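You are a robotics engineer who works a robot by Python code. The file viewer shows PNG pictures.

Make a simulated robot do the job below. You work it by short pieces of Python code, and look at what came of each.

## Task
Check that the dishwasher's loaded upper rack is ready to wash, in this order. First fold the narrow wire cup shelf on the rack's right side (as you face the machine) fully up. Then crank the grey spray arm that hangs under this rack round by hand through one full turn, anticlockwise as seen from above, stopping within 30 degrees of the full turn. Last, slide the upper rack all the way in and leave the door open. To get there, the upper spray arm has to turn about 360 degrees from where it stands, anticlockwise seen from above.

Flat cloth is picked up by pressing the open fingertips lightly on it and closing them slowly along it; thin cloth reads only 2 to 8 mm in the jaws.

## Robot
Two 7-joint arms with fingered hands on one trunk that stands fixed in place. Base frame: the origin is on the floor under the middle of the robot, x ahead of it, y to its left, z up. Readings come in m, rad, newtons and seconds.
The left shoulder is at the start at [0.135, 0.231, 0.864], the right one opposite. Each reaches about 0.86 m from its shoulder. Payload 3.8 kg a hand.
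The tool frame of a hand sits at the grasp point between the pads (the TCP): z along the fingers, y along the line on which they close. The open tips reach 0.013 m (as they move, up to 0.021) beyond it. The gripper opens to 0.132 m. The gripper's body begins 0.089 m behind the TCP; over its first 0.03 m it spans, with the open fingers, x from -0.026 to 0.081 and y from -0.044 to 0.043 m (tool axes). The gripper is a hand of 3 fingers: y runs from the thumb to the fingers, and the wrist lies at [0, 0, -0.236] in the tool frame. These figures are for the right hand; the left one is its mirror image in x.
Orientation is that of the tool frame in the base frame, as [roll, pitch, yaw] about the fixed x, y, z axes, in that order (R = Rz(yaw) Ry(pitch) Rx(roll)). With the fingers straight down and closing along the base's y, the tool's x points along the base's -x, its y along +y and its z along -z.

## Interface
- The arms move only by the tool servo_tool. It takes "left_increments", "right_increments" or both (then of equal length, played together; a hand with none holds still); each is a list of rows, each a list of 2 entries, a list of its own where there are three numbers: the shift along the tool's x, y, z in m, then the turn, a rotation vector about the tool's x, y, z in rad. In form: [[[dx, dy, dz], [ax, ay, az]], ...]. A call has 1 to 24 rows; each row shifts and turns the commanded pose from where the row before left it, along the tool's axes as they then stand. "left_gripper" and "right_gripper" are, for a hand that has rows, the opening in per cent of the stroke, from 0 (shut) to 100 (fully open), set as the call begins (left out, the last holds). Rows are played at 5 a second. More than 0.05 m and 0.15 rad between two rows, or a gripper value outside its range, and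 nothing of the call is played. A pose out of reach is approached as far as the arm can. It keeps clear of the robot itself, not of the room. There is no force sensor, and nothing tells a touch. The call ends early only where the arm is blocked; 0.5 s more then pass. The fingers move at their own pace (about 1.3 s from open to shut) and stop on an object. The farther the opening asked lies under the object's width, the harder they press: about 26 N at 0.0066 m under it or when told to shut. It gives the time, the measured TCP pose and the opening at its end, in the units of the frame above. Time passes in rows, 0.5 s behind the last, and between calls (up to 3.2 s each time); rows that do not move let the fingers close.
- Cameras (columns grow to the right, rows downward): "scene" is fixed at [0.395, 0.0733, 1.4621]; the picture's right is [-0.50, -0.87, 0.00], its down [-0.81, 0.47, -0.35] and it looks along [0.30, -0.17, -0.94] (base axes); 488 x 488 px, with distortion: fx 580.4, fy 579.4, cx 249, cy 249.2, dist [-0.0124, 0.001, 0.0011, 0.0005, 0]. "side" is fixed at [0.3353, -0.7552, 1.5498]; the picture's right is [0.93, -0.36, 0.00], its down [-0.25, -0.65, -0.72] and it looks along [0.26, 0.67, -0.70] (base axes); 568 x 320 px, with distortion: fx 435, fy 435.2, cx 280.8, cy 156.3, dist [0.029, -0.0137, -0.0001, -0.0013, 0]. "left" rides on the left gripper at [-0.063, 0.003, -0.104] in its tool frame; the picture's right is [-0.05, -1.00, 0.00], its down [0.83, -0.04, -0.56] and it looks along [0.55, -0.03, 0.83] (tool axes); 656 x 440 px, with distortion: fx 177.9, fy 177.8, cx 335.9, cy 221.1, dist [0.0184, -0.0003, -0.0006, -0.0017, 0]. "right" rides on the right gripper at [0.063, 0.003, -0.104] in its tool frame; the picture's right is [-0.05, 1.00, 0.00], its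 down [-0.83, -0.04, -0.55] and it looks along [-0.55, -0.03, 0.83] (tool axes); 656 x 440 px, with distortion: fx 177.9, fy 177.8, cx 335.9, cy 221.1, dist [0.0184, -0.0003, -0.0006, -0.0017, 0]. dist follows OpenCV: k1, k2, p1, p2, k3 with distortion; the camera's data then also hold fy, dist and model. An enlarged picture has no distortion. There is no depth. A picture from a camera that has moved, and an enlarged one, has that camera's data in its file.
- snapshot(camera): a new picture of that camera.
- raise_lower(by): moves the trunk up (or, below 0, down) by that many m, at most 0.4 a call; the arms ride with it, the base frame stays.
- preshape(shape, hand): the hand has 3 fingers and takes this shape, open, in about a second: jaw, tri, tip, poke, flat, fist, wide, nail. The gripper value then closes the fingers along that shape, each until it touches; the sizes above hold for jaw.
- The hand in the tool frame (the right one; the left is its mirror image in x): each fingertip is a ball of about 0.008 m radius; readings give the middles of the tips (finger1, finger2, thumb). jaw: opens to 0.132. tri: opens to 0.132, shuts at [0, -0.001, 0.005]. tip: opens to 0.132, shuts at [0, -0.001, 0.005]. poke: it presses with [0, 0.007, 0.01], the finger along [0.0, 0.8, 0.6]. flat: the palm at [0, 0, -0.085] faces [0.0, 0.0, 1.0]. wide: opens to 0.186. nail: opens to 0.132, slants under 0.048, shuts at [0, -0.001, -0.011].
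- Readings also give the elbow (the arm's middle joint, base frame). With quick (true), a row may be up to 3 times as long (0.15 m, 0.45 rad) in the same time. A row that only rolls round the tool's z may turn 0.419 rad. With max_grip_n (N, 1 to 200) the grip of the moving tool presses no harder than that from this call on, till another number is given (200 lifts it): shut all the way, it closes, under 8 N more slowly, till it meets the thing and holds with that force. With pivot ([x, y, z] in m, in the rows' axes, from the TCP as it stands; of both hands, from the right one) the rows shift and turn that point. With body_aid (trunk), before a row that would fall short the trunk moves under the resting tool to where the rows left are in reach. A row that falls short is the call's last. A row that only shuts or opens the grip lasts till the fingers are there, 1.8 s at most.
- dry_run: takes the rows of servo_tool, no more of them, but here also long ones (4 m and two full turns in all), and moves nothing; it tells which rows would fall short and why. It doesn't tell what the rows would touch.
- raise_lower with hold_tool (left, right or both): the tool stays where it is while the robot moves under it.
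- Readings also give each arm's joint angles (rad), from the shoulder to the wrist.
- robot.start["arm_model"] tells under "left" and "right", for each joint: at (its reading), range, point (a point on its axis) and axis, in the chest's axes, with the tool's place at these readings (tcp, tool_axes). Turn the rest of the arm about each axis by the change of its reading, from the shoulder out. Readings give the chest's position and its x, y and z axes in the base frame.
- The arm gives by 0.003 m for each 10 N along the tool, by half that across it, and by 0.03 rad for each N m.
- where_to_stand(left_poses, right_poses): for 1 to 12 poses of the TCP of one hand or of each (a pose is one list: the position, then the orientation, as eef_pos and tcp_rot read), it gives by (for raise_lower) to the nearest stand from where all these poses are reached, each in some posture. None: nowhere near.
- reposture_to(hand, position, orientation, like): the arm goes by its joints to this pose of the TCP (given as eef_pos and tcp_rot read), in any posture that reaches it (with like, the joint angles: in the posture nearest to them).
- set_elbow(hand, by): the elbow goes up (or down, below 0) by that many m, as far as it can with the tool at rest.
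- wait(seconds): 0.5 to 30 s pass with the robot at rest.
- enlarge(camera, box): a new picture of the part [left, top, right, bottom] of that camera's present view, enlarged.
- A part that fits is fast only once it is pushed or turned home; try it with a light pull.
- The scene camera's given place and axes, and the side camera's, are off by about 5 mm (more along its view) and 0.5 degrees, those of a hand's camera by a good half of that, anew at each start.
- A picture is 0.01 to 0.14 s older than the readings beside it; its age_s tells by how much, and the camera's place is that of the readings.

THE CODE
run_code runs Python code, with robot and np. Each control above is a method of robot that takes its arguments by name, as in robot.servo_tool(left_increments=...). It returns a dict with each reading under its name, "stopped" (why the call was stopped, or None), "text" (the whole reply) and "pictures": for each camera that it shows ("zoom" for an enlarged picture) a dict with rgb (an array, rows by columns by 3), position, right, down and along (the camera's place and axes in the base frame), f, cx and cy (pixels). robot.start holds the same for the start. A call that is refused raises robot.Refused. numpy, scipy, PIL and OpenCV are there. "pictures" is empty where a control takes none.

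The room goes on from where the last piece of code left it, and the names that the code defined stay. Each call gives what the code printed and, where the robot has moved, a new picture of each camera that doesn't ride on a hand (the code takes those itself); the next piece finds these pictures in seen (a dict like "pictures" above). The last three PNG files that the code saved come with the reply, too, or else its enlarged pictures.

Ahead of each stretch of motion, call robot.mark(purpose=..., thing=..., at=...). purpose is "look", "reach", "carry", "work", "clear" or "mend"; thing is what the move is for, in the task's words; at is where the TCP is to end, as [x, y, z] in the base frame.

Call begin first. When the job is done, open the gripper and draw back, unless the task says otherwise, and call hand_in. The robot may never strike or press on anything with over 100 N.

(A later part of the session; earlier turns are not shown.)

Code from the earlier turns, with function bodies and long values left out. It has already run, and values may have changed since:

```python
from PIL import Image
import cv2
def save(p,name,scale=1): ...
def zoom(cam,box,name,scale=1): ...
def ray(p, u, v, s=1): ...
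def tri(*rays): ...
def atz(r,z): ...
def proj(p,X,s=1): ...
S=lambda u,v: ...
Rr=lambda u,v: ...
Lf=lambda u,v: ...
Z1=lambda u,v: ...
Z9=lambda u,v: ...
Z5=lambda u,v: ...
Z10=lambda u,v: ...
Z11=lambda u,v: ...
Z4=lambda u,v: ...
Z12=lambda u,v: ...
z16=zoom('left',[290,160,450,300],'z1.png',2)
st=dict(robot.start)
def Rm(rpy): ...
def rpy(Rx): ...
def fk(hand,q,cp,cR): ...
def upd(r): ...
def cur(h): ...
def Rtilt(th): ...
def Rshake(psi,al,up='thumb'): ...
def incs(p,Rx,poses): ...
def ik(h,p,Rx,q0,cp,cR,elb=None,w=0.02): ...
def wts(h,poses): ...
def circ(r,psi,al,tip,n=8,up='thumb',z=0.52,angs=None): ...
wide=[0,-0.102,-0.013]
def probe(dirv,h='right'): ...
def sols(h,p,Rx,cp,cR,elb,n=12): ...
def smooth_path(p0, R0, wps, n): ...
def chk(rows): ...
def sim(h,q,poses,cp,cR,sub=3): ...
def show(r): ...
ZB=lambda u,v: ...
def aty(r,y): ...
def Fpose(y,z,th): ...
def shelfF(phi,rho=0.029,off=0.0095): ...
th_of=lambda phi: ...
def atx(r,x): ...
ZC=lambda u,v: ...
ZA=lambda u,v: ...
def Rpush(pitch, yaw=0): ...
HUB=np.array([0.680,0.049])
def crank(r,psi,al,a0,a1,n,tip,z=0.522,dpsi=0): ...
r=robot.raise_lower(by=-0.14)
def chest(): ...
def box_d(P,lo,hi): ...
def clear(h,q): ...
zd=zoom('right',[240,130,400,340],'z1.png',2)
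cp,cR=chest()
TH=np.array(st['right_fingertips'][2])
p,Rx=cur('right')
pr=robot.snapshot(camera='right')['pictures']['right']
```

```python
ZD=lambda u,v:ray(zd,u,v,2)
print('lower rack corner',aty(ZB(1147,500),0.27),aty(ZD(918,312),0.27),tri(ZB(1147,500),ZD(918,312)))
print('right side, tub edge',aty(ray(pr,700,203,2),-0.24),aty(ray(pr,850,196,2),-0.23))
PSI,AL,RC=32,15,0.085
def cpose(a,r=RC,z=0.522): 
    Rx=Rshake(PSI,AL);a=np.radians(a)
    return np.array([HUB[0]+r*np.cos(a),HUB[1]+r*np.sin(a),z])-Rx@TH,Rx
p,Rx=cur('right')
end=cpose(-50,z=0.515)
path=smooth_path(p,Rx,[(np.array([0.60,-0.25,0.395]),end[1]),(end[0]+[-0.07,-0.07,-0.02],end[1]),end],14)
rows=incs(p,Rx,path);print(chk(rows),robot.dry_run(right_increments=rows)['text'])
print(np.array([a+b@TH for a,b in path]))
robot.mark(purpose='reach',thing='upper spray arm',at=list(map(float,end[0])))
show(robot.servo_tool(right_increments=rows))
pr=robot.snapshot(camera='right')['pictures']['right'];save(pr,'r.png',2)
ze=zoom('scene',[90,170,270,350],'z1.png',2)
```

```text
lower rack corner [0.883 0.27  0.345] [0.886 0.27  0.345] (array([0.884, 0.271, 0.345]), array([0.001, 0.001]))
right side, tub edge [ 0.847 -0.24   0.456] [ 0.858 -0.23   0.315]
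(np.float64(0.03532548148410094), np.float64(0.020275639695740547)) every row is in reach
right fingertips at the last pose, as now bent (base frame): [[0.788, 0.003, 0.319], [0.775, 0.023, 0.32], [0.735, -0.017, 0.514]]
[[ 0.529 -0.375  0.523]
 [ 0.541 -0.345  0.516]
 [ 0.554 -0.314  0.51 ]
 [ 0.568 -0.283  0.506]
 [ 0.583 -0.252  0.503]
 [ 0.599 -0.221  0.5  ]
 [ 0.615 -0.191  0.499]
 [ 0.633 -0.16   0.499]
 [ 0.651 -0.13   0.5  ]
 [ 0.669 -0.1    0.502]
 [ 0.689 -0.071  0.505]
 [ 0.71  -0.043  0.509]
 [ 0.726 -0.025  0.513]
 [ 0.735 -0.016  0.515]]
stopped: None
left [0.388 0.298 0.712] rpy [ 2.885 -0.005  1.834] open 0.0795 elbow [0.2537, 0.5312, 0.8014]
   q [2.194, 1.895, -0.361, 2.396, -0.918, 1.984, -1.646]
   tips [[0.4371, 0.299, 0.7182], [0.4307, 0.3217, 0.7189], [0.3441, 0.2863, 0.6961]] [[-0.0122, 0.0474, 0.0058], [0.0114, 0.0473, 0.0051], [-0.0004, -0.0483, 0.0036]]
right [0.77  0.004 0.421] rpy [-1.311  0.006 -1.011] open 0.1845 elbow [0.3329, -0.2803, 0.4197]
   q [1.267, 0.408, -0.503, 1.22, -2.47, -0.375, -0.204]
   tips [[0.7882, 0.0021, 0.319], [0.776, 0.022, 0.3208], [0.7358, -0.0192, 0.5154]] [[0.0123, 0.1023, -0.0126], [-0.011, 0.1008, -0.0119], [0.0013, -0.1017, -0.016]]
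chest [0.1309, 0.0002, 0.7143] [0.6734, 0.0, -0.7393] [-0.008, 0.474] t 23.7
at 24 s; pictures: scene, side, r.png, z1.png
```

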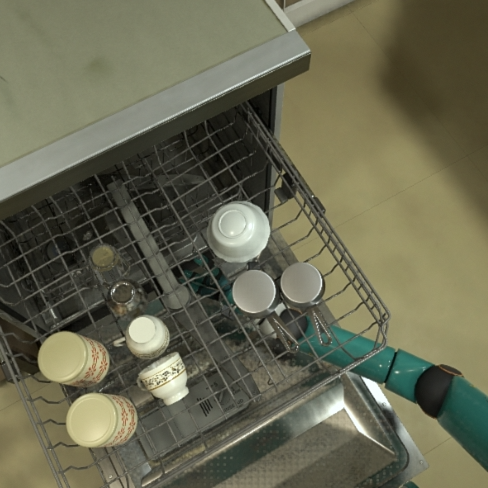

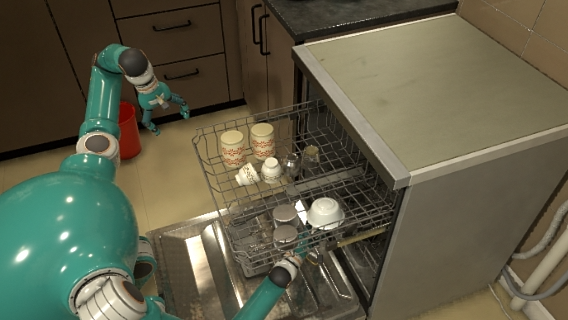

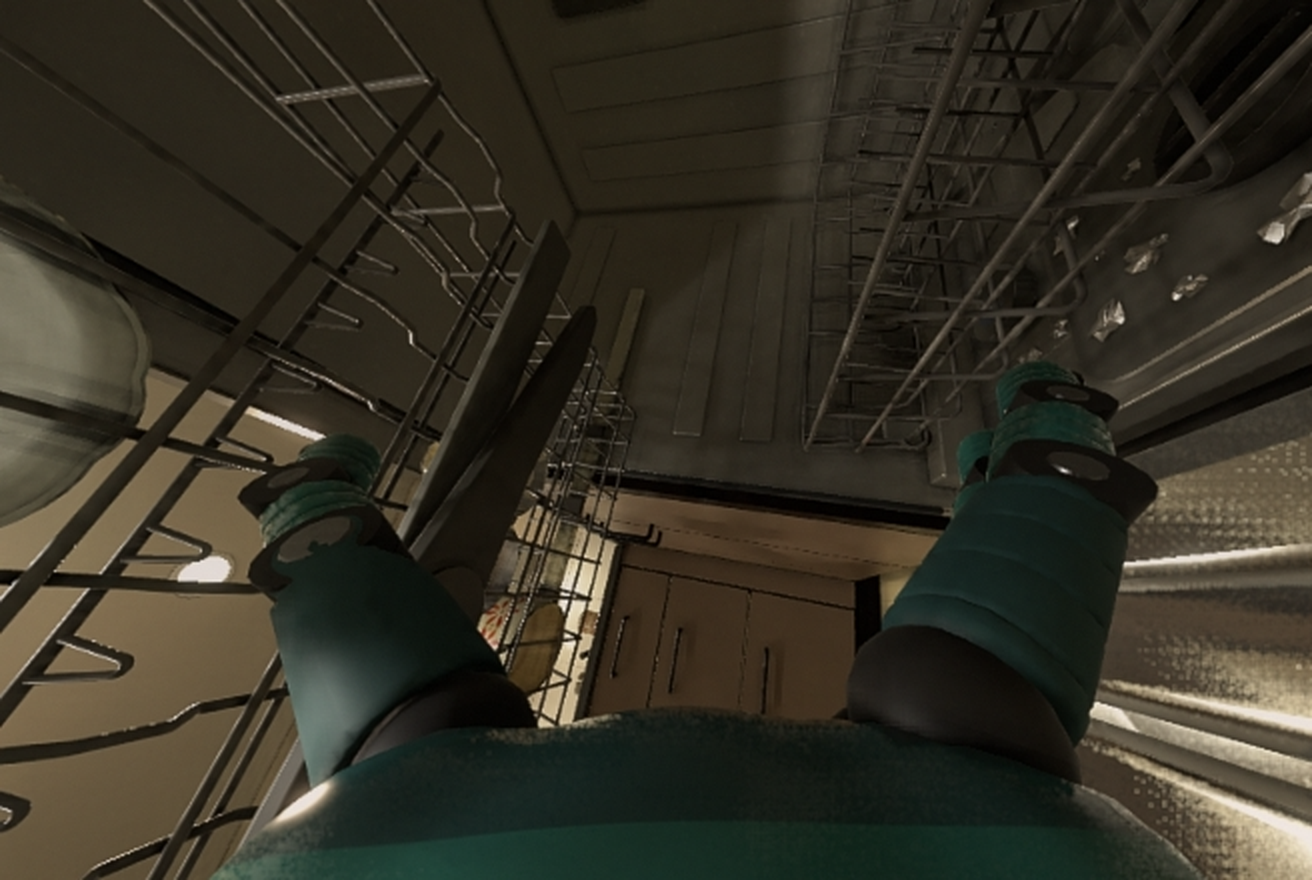

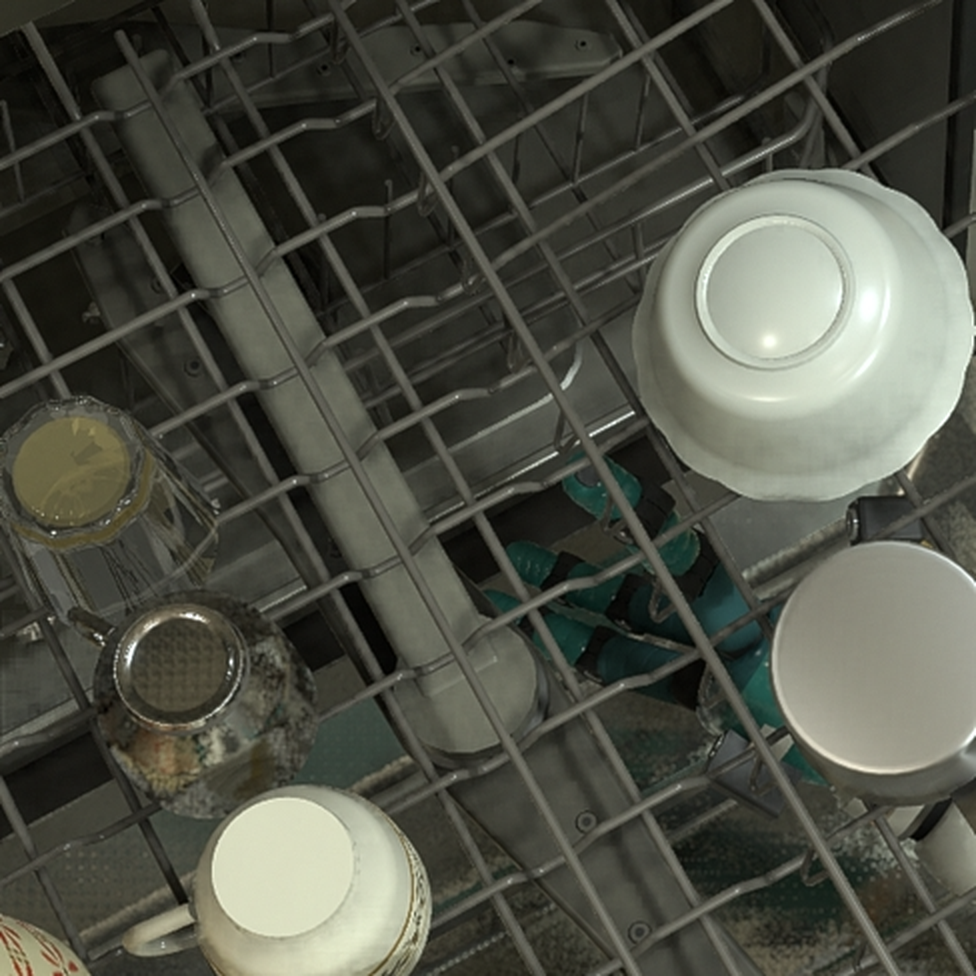

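```python
np.set_printoptions(precision=4)
zf=zoom('right',[110,190,230,310],'z2.png',2)
zg=zoom('right',[190,100,330,320],'z3.png',2)
p,Rx=cur('right')
for nm,b in [('PIP',(315,538)),('DIP',(292,473))]:
    o,d=ray(pr,*b,2); ot=Rx.T@(o-p); dt=Rx.T@d
    X=ot+dt*(0.012-ot[0])/dt[0];print(nm,X,p+Rx@X)
tipw=p+Rx@np.array(st['right_fingertips'][2])
print('thumb in scene zoom',proj(ze,tipw,2),'in zf',proj(zf,tipw,2))
print('hub in ze',atz(ray(ze,470,690,2),0.545))
```

```text
PIP [ 0.012  -0.0686 -0.0568] [ 0.7151 -0.0445  0.4728]
DIP [ 0.012  -0.0919 -0.0355] [ 0.7276 -0.0368  0.5009]
thumb in scene zoom [[581.6123 449.881 ]] in zf [[647.3908 300.5659]]
hub in ze [0.6738 0.0494 0.545 ]
at 24 s; pictures: z2.png, z3.png
```

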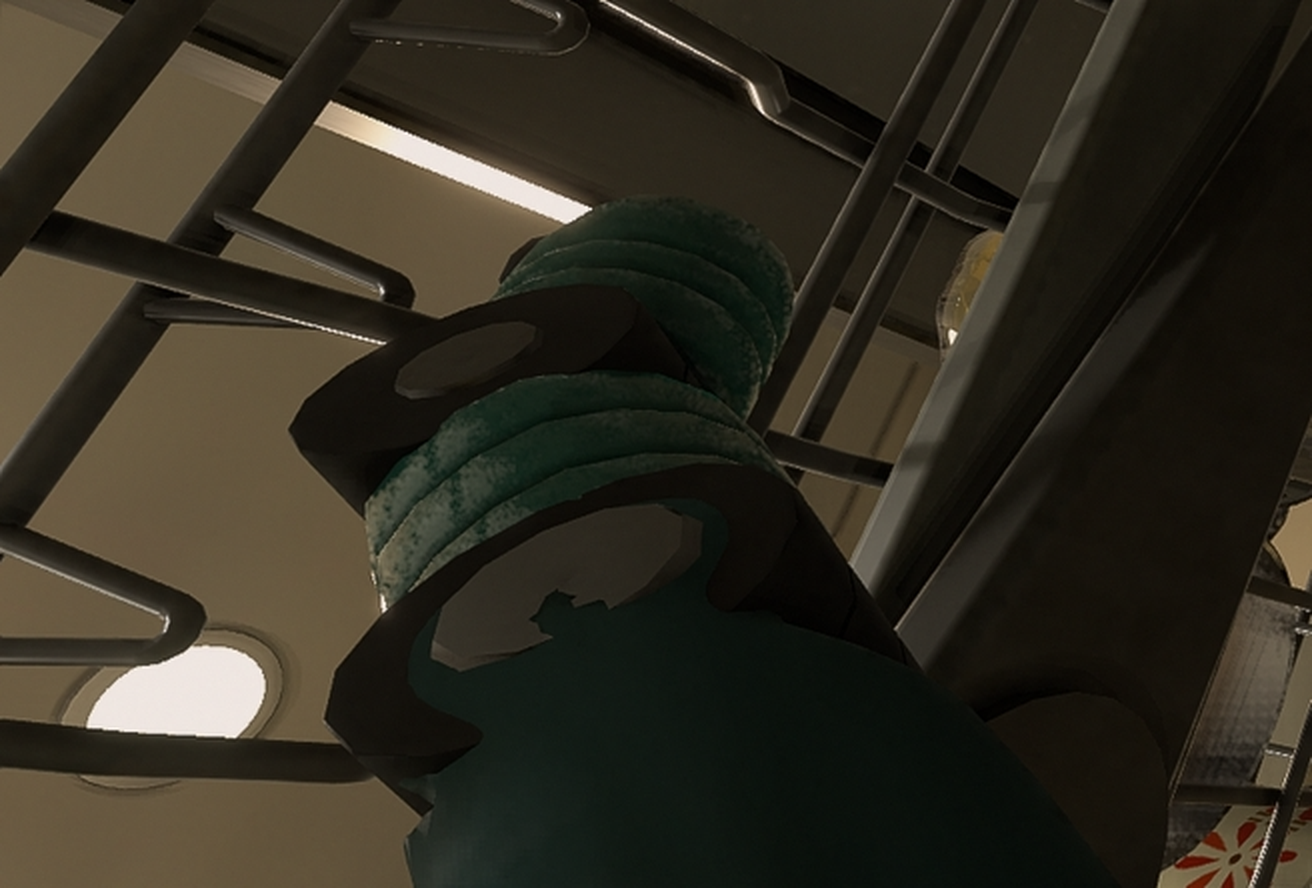

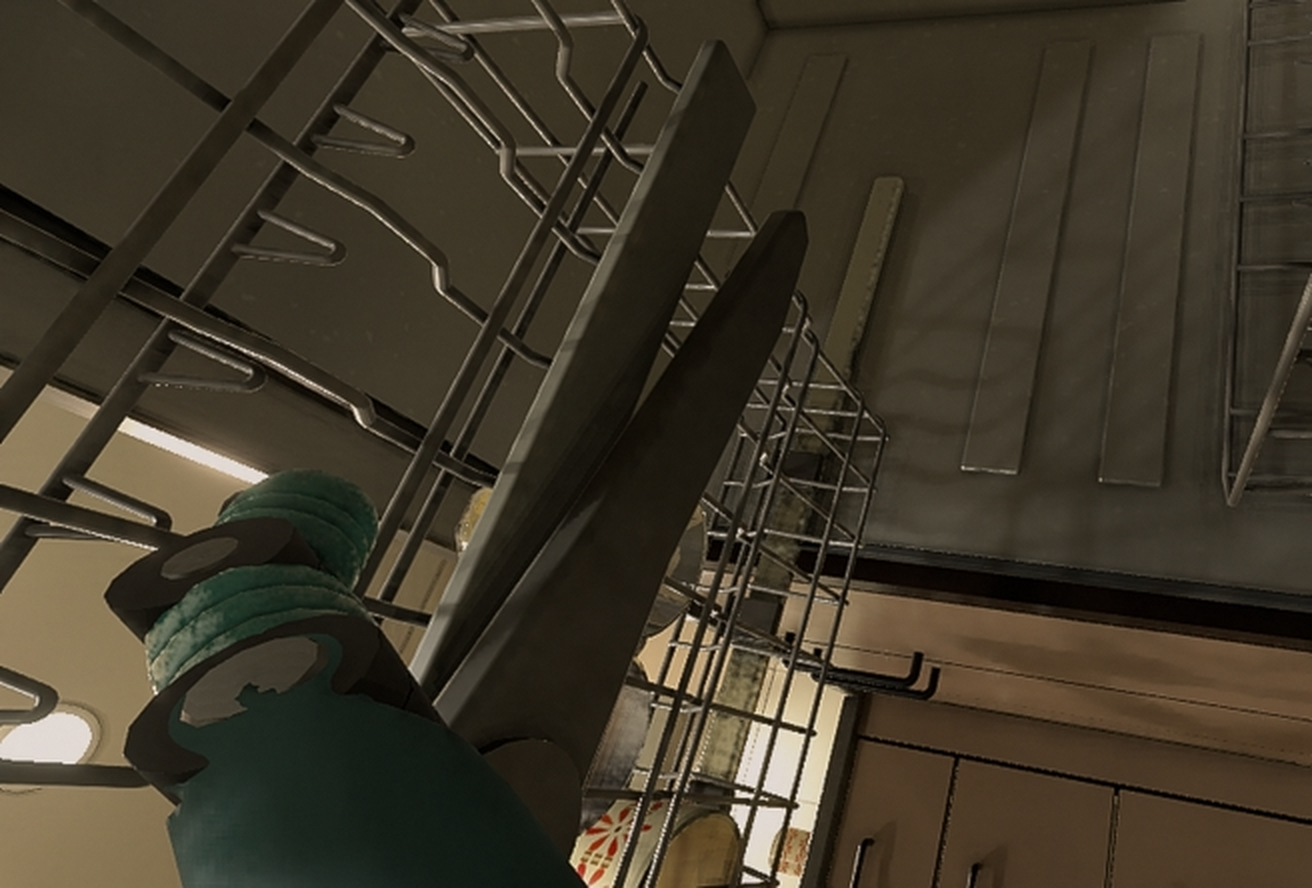

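```python
ZG=lambda u,v:ray(zg,u,v,2)
print('rear tip',tri(ZG(790,212),ZB(724,180),ZD(732,196)))
print('rear tip bottom',tri(ZG(802,212),ZB(735,181)))
print('tube end near bottom corner',tri(ZG(721,42),ZB(689,20)))
print('hub nut',tri(ZG(520,790),ZB(746,760)))
def arm_overlay(pic,ang,name,s=2):
    im=cv2.resize(pic['rgb'].astype(np.uint8),None,fx=s,fy=s,interpolation=cv2.INTER_LANCZOS4)
    im=np.clip(255*(im/255.0)**0.7,0,255).astype(np.uint8).copy()
    a=np.radians(ang)
    for k,c in ((1,(255,0,0)),(-1,(0,128,255))):
        for rr in (0.0,0.1,0.214):
            uv=proj(pic,[HUB[0]+k*rr*np.cos(a),HUB[1]+k*rr*np.sin(a),0.524],s)[0]
            if np.abs(uv).max()<5000: cv2.circle(im,tuple(int(x) for x in uv),5,c,1)
    Image.fromarray(im).save(name)
```

```text
rear tip (array([0.8968, 0.0792, 0.5243]), array([0.0008, 0.0015, 0.001 ]))
rear tip bottom (array([0.898 , 0.0806, 0.5201]), array([0.0008, 0.0008]))
tube end near bottom corner (array([0.9259, 0.035 , 0.5383]), array([0.0008, 0.0008]))
hub nut (array([0.6944, 0.0528, 0.5155]), array([0.0065, 0.0065]))
at 24 s; pictures: none, as the robot has not moved
```

```python
HUB=np.array([0.683,0.048]);TH=np.array([0.0007,-0.1016,-0.0158]);ZT=0.5225
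angs=[-42,-32,-23,-15,-7,2,12,22,32,42,52,62,72,82,92,102,111,118,122]
path=[cpose(a,z=(0.520 if a<-40 else ZT)) for a in angs]
p,Rx=cur('right');rows=incs(p,Rx,path);print(chk(rows),robot.dry_run(right_increments=rows)['text'])
o=sim('right',st['right_joint angles'],path,*chest());print(np.array([clear('right',x[0]) for x in o]).min(0))
robot.mark(purpose='work',thing='upper spray arm',at=list(map(float,path[-1][0])))
show(robot.servo_tool(right_increments=rows));print('cmd',path[-1][0])
pr=robot.snapshot(camera='right')['pictures']['right'];save(pr,'r.png',2)
ze=robot.enlarge(camera='scene',box=[20,140,340,460])['pictures']['zoom']
arm_overlay(ze,122+22,'z1.png')
```

```text
(np.float64(0.015159557058580884), np.float64(0.006457115820128236)) every row is in reach
right fingertips at the last pose, as now bent (base frame): [[0.69, 0.141, 0.326], [0.678, 0.161, 0.327], [0.637, 0.122, 0.522]]
[0.11  0.111]
stopped: None
left [0.3882 0.2985 0.7119] rpy [ 2.885 -0.005  1.834] open 0.0795 elbow [0.2585, 0.5356, 0.7977]
   q [2.196, 1.892, -0.36, 2.395, -0.916, 1.988, -1.642]
   tips [[0.4371, 0.299, 0.7183], [0.4307, 0.3217, 0.719], [0.3441, 0.2863, 0.6962]] [[-0.0122, 0.0474, 0.0058], [0.0114, 0.0473, 0.0051], [-0.0004, -0.0483, 0.0036]]
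right [0.6724 0.1432 0.4284] rpy [-1.31  -0.003 -1.016] open 0.1845 elbow [0.2567, -0.1827, 0.3878]
   q [1.115, 0.03, -0.466, 1.34, -2.412, -0.302, -0.7]
   tips [[0.6911, 0.14, 0.3263], [0.6791, 0.1599, 0.3279], [0.6375, 0.1204, 0.5225]] [[0.0123, 0.1023, -0.0126], [-0.011, 0.1008, -0.0119], [0.0013, -0.1017, -0.016]]
chest [0.131, 0.0002, 0.7135] [0.6735, 0.0, -0.7392] [-0.008, 0.474] t 27.8
cmd [0.6728 0.1427 0.4285]
at 28 s; pictures: scene, side, r.png, z1.png
```

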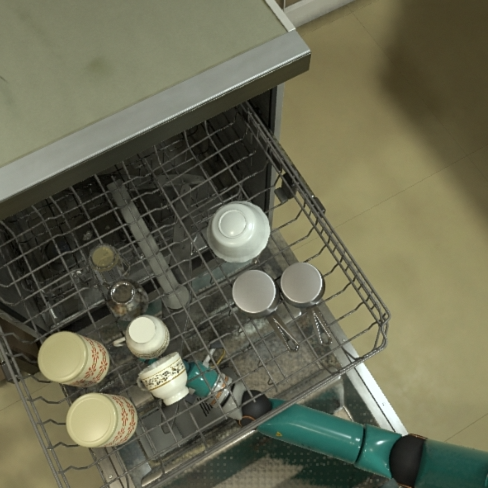

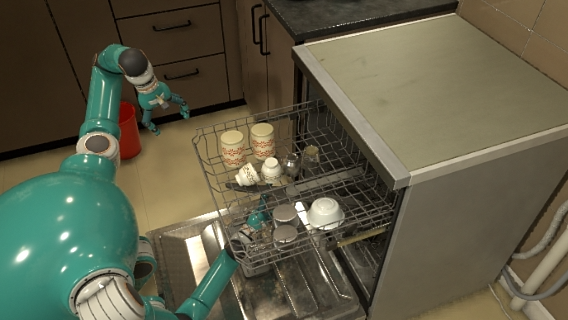

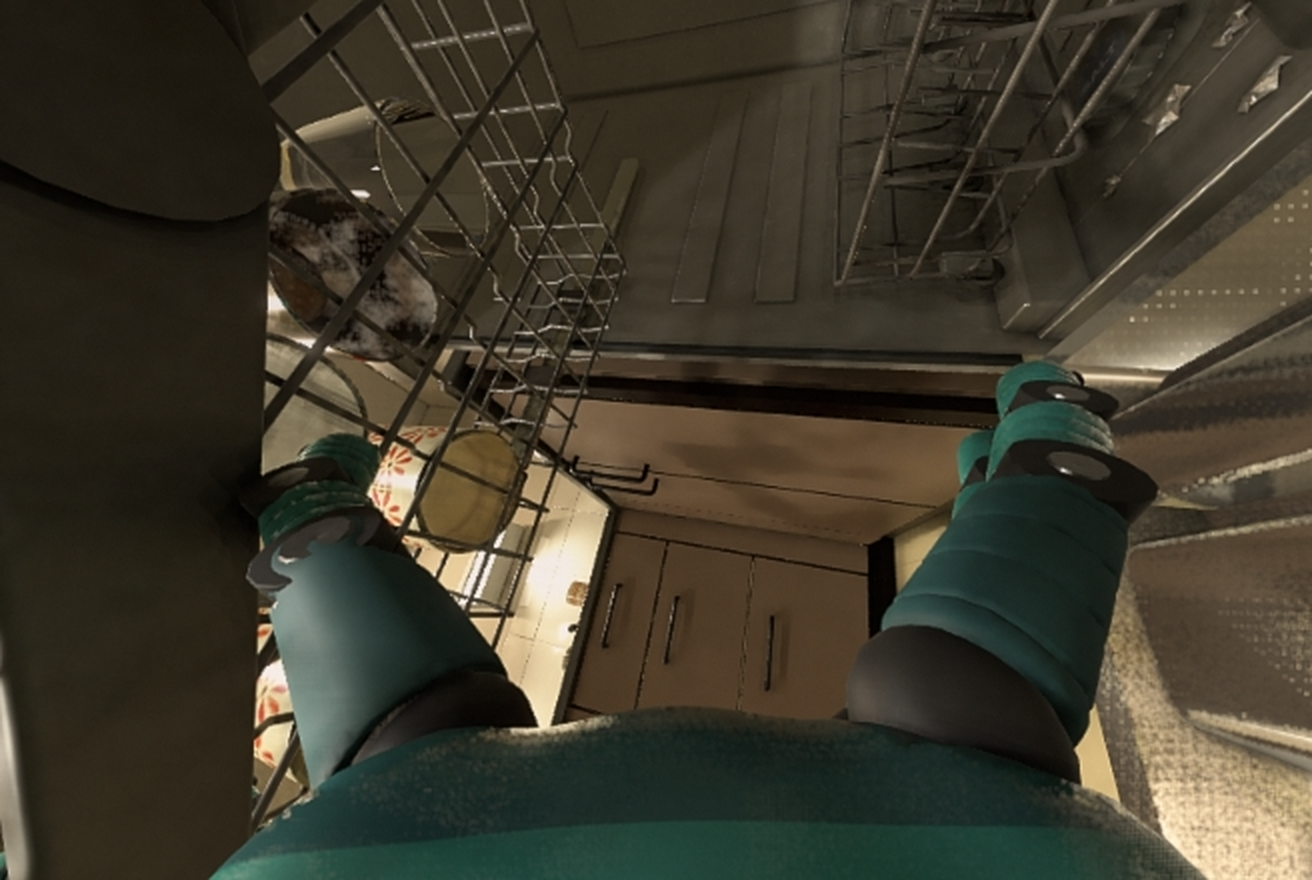

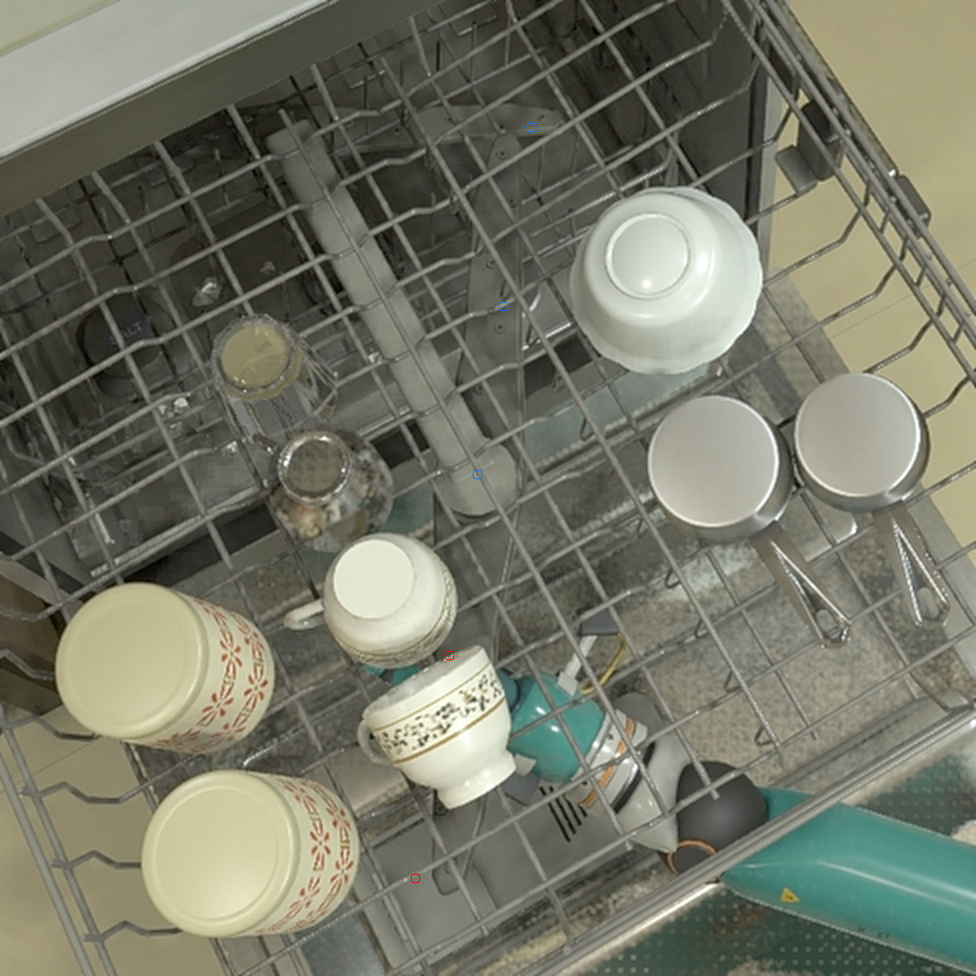

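```python
for uv in ((446,892),(505,135)):
    X=atz(ray(ze,*uv,2),0.524);print(X)
w=np.array([0.5]+[1]*20+[0.8,0.5,0.3]);angs=122+(342-122)*np.cumsum(w)/w.sum()
path=[cpose(a,z=ZT) for a in angs]
p,Rx=cur('right');rows=incs(p,Rx,path);print(chk(rows),robot.dry_run(right_increments=rows)['text'])
o=sim('right',st['right_joint angles'],path,*chest());print(np.array([clear('right',x[0]) for x in o]).min(0),np.array([x[1] for x in o])[::3])
robot.mark(purpose='work',thing='upper spray arm',at=list(map(float,path[-1][0])))
show(robot.servo_tool(right_increments=rows));print('cmd',path[-1][0])
pr=robot.snapshot(camera='right')['pictures']['right'];save(pr,'r.png',2)
ze=robot.enlarge(camera='scene',box=[20,140,340,460])['pictures']['zoom']
arm_overlay(ze,8.4,'z1.png')
```

```text
[0.4962 0.1633 0.524 ]
[ 0.8598 -0.0619  0.524 ]
(np.float64(0.014749602508061236), np.float64(0.004875880675817564)) every row is in reach
right fingertips at the last pose, as now bent (base frame): [[0.817, 0.043, 0.325], [0.804, 0.064, 0.327], [0.763, 0.023, 0.522]]
[0.119 0.11 ] [[ 0.2522 -0.1834  0.3859]
 [ 0.2195 -0.2122  0.3746]
 [ 0.2082 -0.2496  0.3717]
 [ 0.221  -0.2859  0.377 ]
 [ 0.2533 -0.3095  0.3891]
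 [ 0.2956 -0.3121  0.4054]
 [ 0.3368 -0.2921  0.4227]
 [ 0.3654 -0.2585  0.4375]]
stopped: None
left [0.3883 0.2984 0.7119] rpy [ 2.885 -0.005  1.834] open 0.0795 elbow [0.2566, 0.5332, 0.7999]
   q [2.194, 1.895, -0.361, 2.396, -0.918, 1.984, -1.646]
   tips [[0.4372, 0.2989, 0.7183], [0.4308, 0.3216, 0.719], [0.3442, 0.2862, 0.6962]] [[-0.0122, 0.0474, 0.0058], [0.0114, 0.0473, 0.0051], [-0.0004, -0.0483, 0.0036]]
right [0.7989 0.0454 0.4275] rpy [-1.31  -0.001 -1.007] open 0.1845 elbow [0.3703, -0.2471, 0.443]
   q [1.428, 0.361, -0.621, 1.021, -2.325, -0.457, -0.276]
   tips [[0.8175, 0.0425, 0.3254], [0.8053, 0.0624, 0.327], [0.7643, 0.0221, 0.5216]] [[0.0123, 0.1023, -0.0126], [-0.011, 0.1008, -0.0119], [0.0013, -0.1017, -0.016]]
chest [0.1309, 0.0002, 0.7143] [0.6734, 0.0, -0.7393] [-0.008, 0.474] t 32.9
cmd [0.7987 0.0443 0.4285]
at 33 s; pictures: scene, side, r.png, z1.png
```

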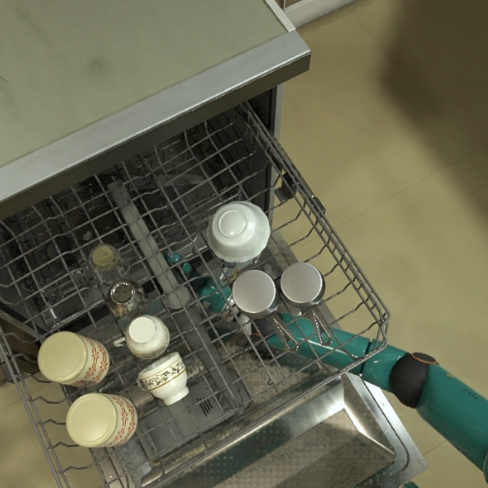

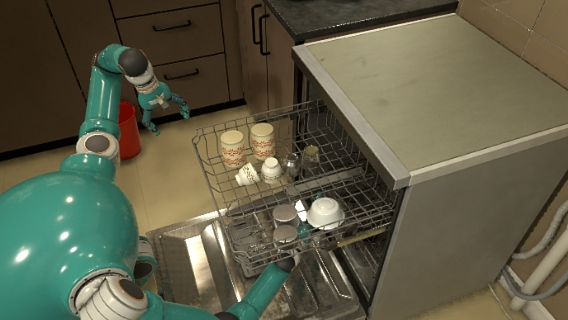

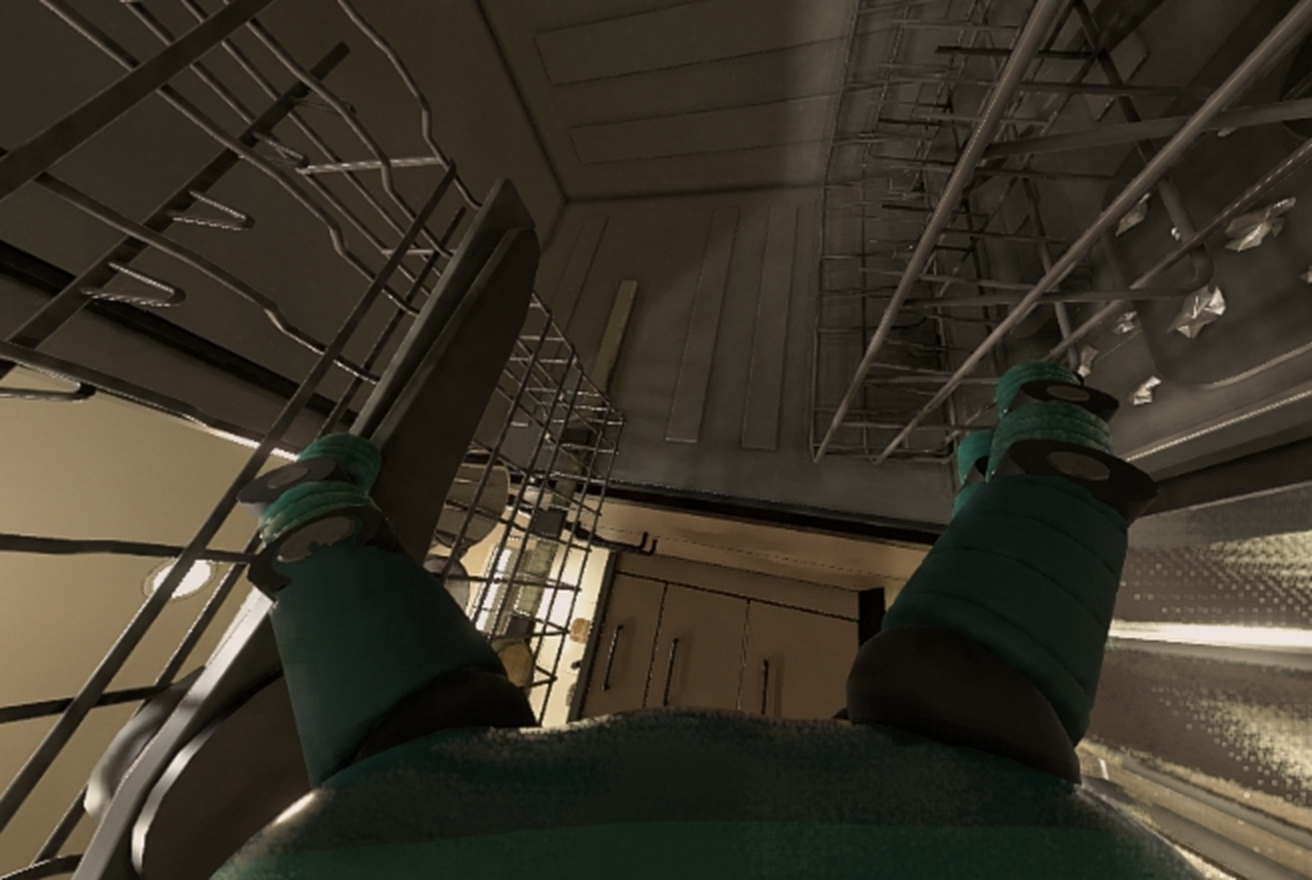

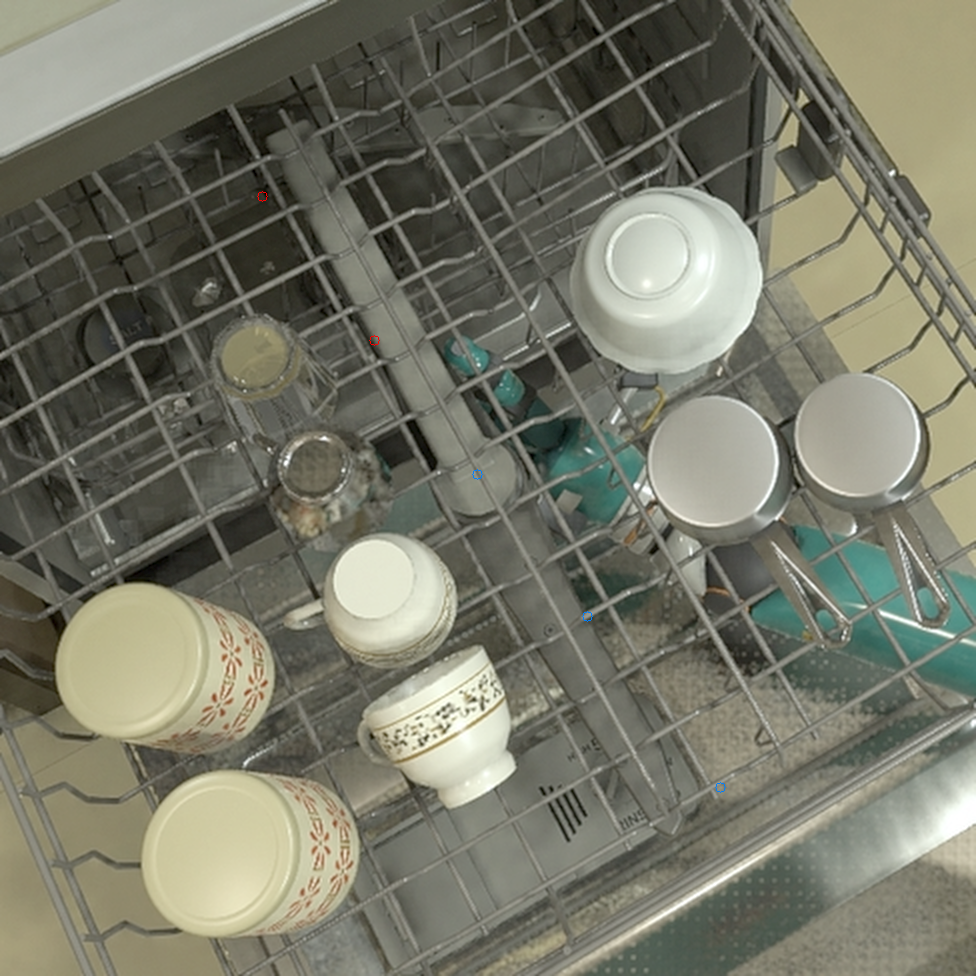

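```python
X=atz(ray(ze,672,830,2),0.524);X0=atz(Z5(626,641),0.524);hb=atz(ray(ze,481,484,2),0.524)
print(X,X0,hb,np.degrees(np.arctan2(*(X-hb)[[1,0]]))%360,np.degrees(np.arctan2(*(X0-hb)[[1,0]]))%360)
path=[cpose(a,z=ZT) for a in (345,348,349)]
p,Rx=cur('right');rows=incs(p,Rx,path)
robot.mark(purpose='work',thing='upper spray arm',at=list(map(float,path[-1][0])))
upd(robot.servo_tool(right_increments=rows))
p,Rx=cur('right')
endR=np.array([0.54,-0.39,0.42])
path=smooth_path(p,Rx,[(p+[-0.02,-0.09,-0.05],Rx),(np.array([0.62,-0.24,0.385]),Rx),(endR,Rshake(35,10))],15)
rows=incs(p,Rx,path);d=robot.dry_run(right_increments=rows)['text'];print(chk(rows),d)
print(np.array([a+b@TH for a,b in path]))
if d.startswith('every'):
    robot.mark(purpose='clear',thing='upper spray arm',at=list(map(float,endR)))
    show(robot.servo_tool(right_increments=rows))
ze=robot.enlarge(camera='scene',box=[20,140,340,460])['pictures']['zoom']
arm_overlay(ze,8.4,'z1.png')
pl=robot.snapshot(camera='left')['pictures']['left'];save(pl,'l.png',2)
```

```text
[0.4653 0.0488 0.524 ] [0.4656 0.0161 0.524 ] [0.6774 0.049  0.524 ] 180.05405702059588 188.82191029798324
(np.float64(0.038766749594368585), np.float64(0.017034969640914176)) every row is in reach
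right fingertips at the last pose, as now bent (base frame): [[0.55, -0.396, 0.316], [0.537, -0.376, 0.318], [0.512, -0.41, 0.517]]
[[ 0.7621  0.0151  0.5133]
 [ 0.7476 -0.0189  0.5019]
 [ 0.7299 -0.0526  0.4947]
 [ 0.7106 -0.0858  0.4901]
 [ 0.6905 -0.1186  0.4875]
 [ 0.6699 -0.1511  0.4864]
 [ 0.6491 -0.1834  0.4866]
 [ 0.6283 -0.2155  0.4879]
 [ 0.6077 -0.2476  0.4902]
 [ 0.5875 -0.2796  0.4934]
 [ 0.5677 -0.3116  0.4977]
 [ 0.5487 -0.3437  0.503 ]
 [ 0.5306 -0.3758  0.5093]
 [ 0.5188 -0.3983  0.5145]
 [ 0.5132 -0.4096  0.5173]]
stopped: None
left [0.3883 0.2984 0.7119] rpy [ 2.885 -0.005  1.834] open 0.0795 elbow [0.2574, 0.5346, 0.7973]
   q [2.196, 1.892, -0.36, 2.395, -0.916, 1.99, -1.642]
   tips [[0.4372, 0.2989, 0.7183], [0.4308, 0.3216, 0.719], [0.3442, 0.2862, 0.6962]] [[-0.0122, 0.0474, 0.0058], [0.0114, 0.0473, 0.0051], [-0.0004, -0.0483, 0.0036]]
right [ 0.5397 -0.3899  0.4184] rpy [-1.396  0.007 -0.961] open 0.1845 elbow [0.1664, -0.5536, 0.6123]
   q [0.316, 1.422, -0.375, 1.632, -2.262, -1.077, 0.216]
   tips [[0.5507, -0.3963, 0.3154], [0.5378, -0.377, 0.3171], [0.5134, -0.4107, 0.5158]] [[0.0123, 0.1023, -0.0126], [-0.011, 0.1008, -0.0119], [0.0013, -0.1017, -0.016]]
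chest [0.131, 0.0002, 0.7134] [0.6735, 0.0, -0.7391] [-0.008, 0.474] t 37.5
at 37 s; pictures: scene, side, z1.png, l.png
```

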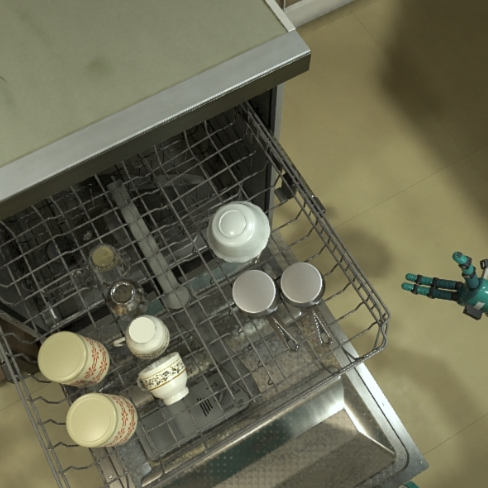

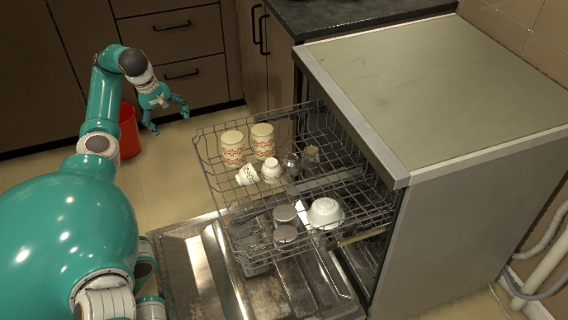

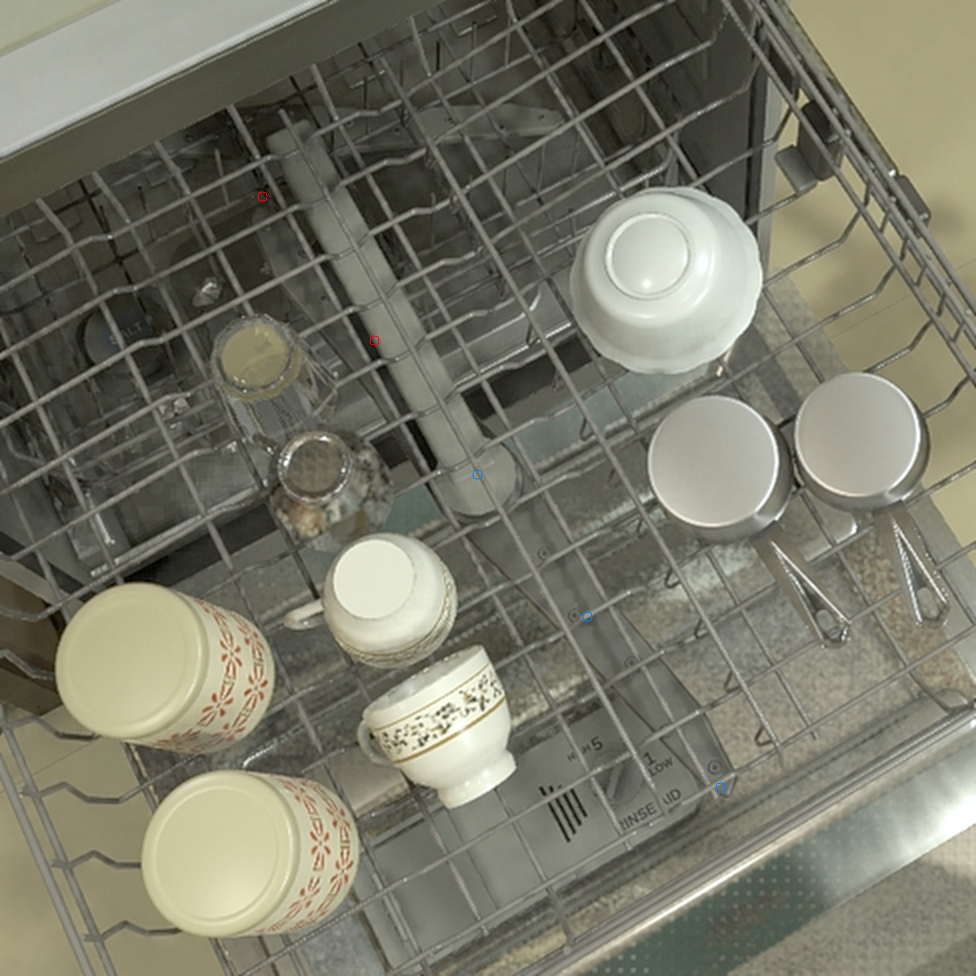

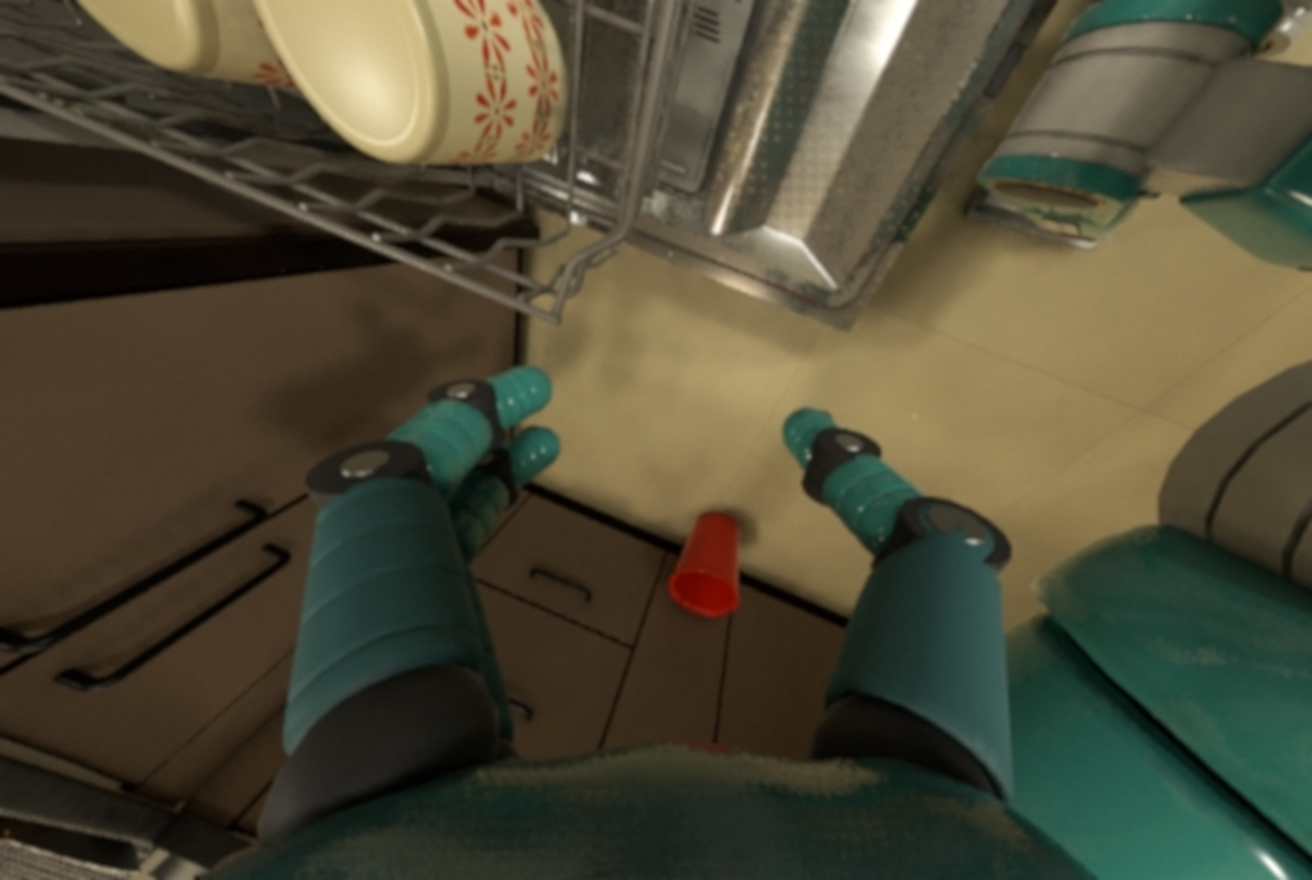

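```python
p,Rx=cur('left')
J={}
for nm,b in [('PIP',(362,463)),('DIP',(460,391))]:
    o,d=ray(pl,*b,2); ot=Rx.T@(o-p); dt=Rx.T@d
    J[nm]=ot+dt*(-0.022-ot[0])/dt[0];print(nm,J[nm])
print('rim', atz(ray(pl,655,100,2),0.661),atz(ray(pl,640,190,2),0.661),atz(ray(pl,557,320,2),0.661))
print('rim corner L',tri(ray(pl,557,320,2),ray(z16,80,63,2)))
DIP=np.array([0,J['DIP'][1],J['DIP'][2]]);PIP=np.array([0,J['PIP'][1],J['PIP'][2]]);TIP=np.array([0,0.0473,0.0054])
def ppose(xr,y,a,yaw=0,zr=0.660):
    # finger backs touch the rim wire whose near face is at x=xr
    Rx=Rpush(a,yaw)
    dz=np.interp(a,[5,40],[-0.010,0.009])
    z0=zr+dz-(Rx@DIP)[2]
    pts=[(Rx@(A+t*(B-A)),r0+t*(r1-r0)) for A,B,r0,r1 in ((PIP,DIP,0.011,0.0105),(DIP,TIP,0.0105,0.0085)) for t in np.linspace(0,1,12)]
    ext=max(c[0]+np.sqrt(max(0,(r+0.0025)**2-(c[2]+z0-zr)**2))-0.0025 for c,r in pts if abs(c[2]+z0-zr)<r+0.0025)
    return np.array([xr-ext,y,z0]),Rx
for y in (0.22,0.18,0.14,0.10):
  for a in (0,-8,8):
    e=ppose(0.422,y,a)
    path=smooth_path(p,Rx,[(np.array([e[0][0],(y+0.3)/2,0.71]),e[1]),e],8)
    q=sim('left',st['left_joint angles'],path,*chest())[-1]
    print(y,a,e[0],q[0].round(2),round(q[3],3),robot.dry_run(left_increments=incs(p,Rx,path))['text'].split('\n')[0][:150])
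```

```text
PIP [-0.022   0.053  -0.0539]
DIP [-0.022   0.0508 -0.0253]
rim [0.433  0.2192 0.661 ] [0.4321 0.2431 0.661 ] [0.4584 0.3028 0.661 ]
rim corner L (array([0.4548, 0.3001, 0.668 ]), array([0.0006, 0.0006]))
0.22 0 [0.3597 0.22   0.6247] [ 2.05  1.5  -0.41  2.49 -0.89  1.94 -1.49] 0.012 left hand would fall short: row 7, 8 (row 7: joint 4, 6 at its end (1 is at the shoulder); short by 0.005 m and 0.0 rad; another posture of the arm re
0.22 -8 [0.3549 0.22   0.632 ] [ 2.28  1.62 -0.74  2.47 -0.81  1.82 -1.6 ] 0.0 every row is in reach
0.22 8 [0.3651 0.22   0.6195] [ 2.06  1.5  -0.4   2.47 -0.97  1.95 -1.54] 0.04 left hand would fall short: row 6, 7, 8 (row 6: joint 4, 6 at its end (1 is at the shoulder); short by 0.027 m and 0.017 rad; the last pose is in reac
0.18 0 [0.3597 0.18   0.6247] [ 2.18  1.28 -0.52  2.49 -0.92  1.96 -1.27] 0.009 left hand would fall short: row 8 (row 8: joint 4, 6 at its end (1 is at the shoulder); short by 0.012 m and 0.0 rad; another posture of the arm reach
0.18 -8 [0.3549 0.18   0.632 ] [ 2.38  1.44 -0.82  2.45 -0.84  1.79 -1.44] 0.0 every row is in reach
0.18 8 [0.3651 0.18   0.6195] [ 2.26  1.29 -0.6   2.48 -1.    1.95 -1.31] 0.034 left hand would fall short: row 5, 6, 7, 8 (row 5: joint 4, 6 at its end (1 is at the shoulder); short by 0.008 m and 0.017 rad; another posture of th
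0.14 0 [0.3597 0.14   0.6247] [ 2.46  1.26 -0.87  2.5  -0.96  1.76 -1.24] 0.0 every row is in reach
0.14 -8 [0.3549 0.14   0.632 ] [ 2.43  1.26 -0.88  2.42 -0.87  1.77 -1.3 ] 0.0 every row is in reach
0.14 8 [0.3651 0.14   0.6195] [ 2.35  1.1  -0.7   2.48 -1.05  1.94 -1.13] 0.023 left hand would fall short: row 5, 6, 7, 8 (row 5: joint 4, 6 at its end (1 is at the shoulder); short by 0.005 m and 0.017 rad; another posture of th
0.1 0 [0.3597 0.1    0.6247] [ 2.51  1.09 -0.93  2.44 -1.01  1.75 -1.14] 0.0 every row is in reach
0.1 -8 [0.3549 0.1    0.632 ] [ 2.48  1.11 -0.94  2.36 -0.92  1.75 -1.21] 0.0 every row is in reach
0.1 8 [0.3651 0.1    0.6195] [ 2.33  0.89 -0.69  2.51 -1.11  2.   -0.94] 0.001 left hand would fall short: row 6 (row 6: joint 4, 6 at its end (1 is at the shoulder); short by 0.011 m and 0.017 rad; another posture of the arm rea
at 37 s; pictures: scene, side
```

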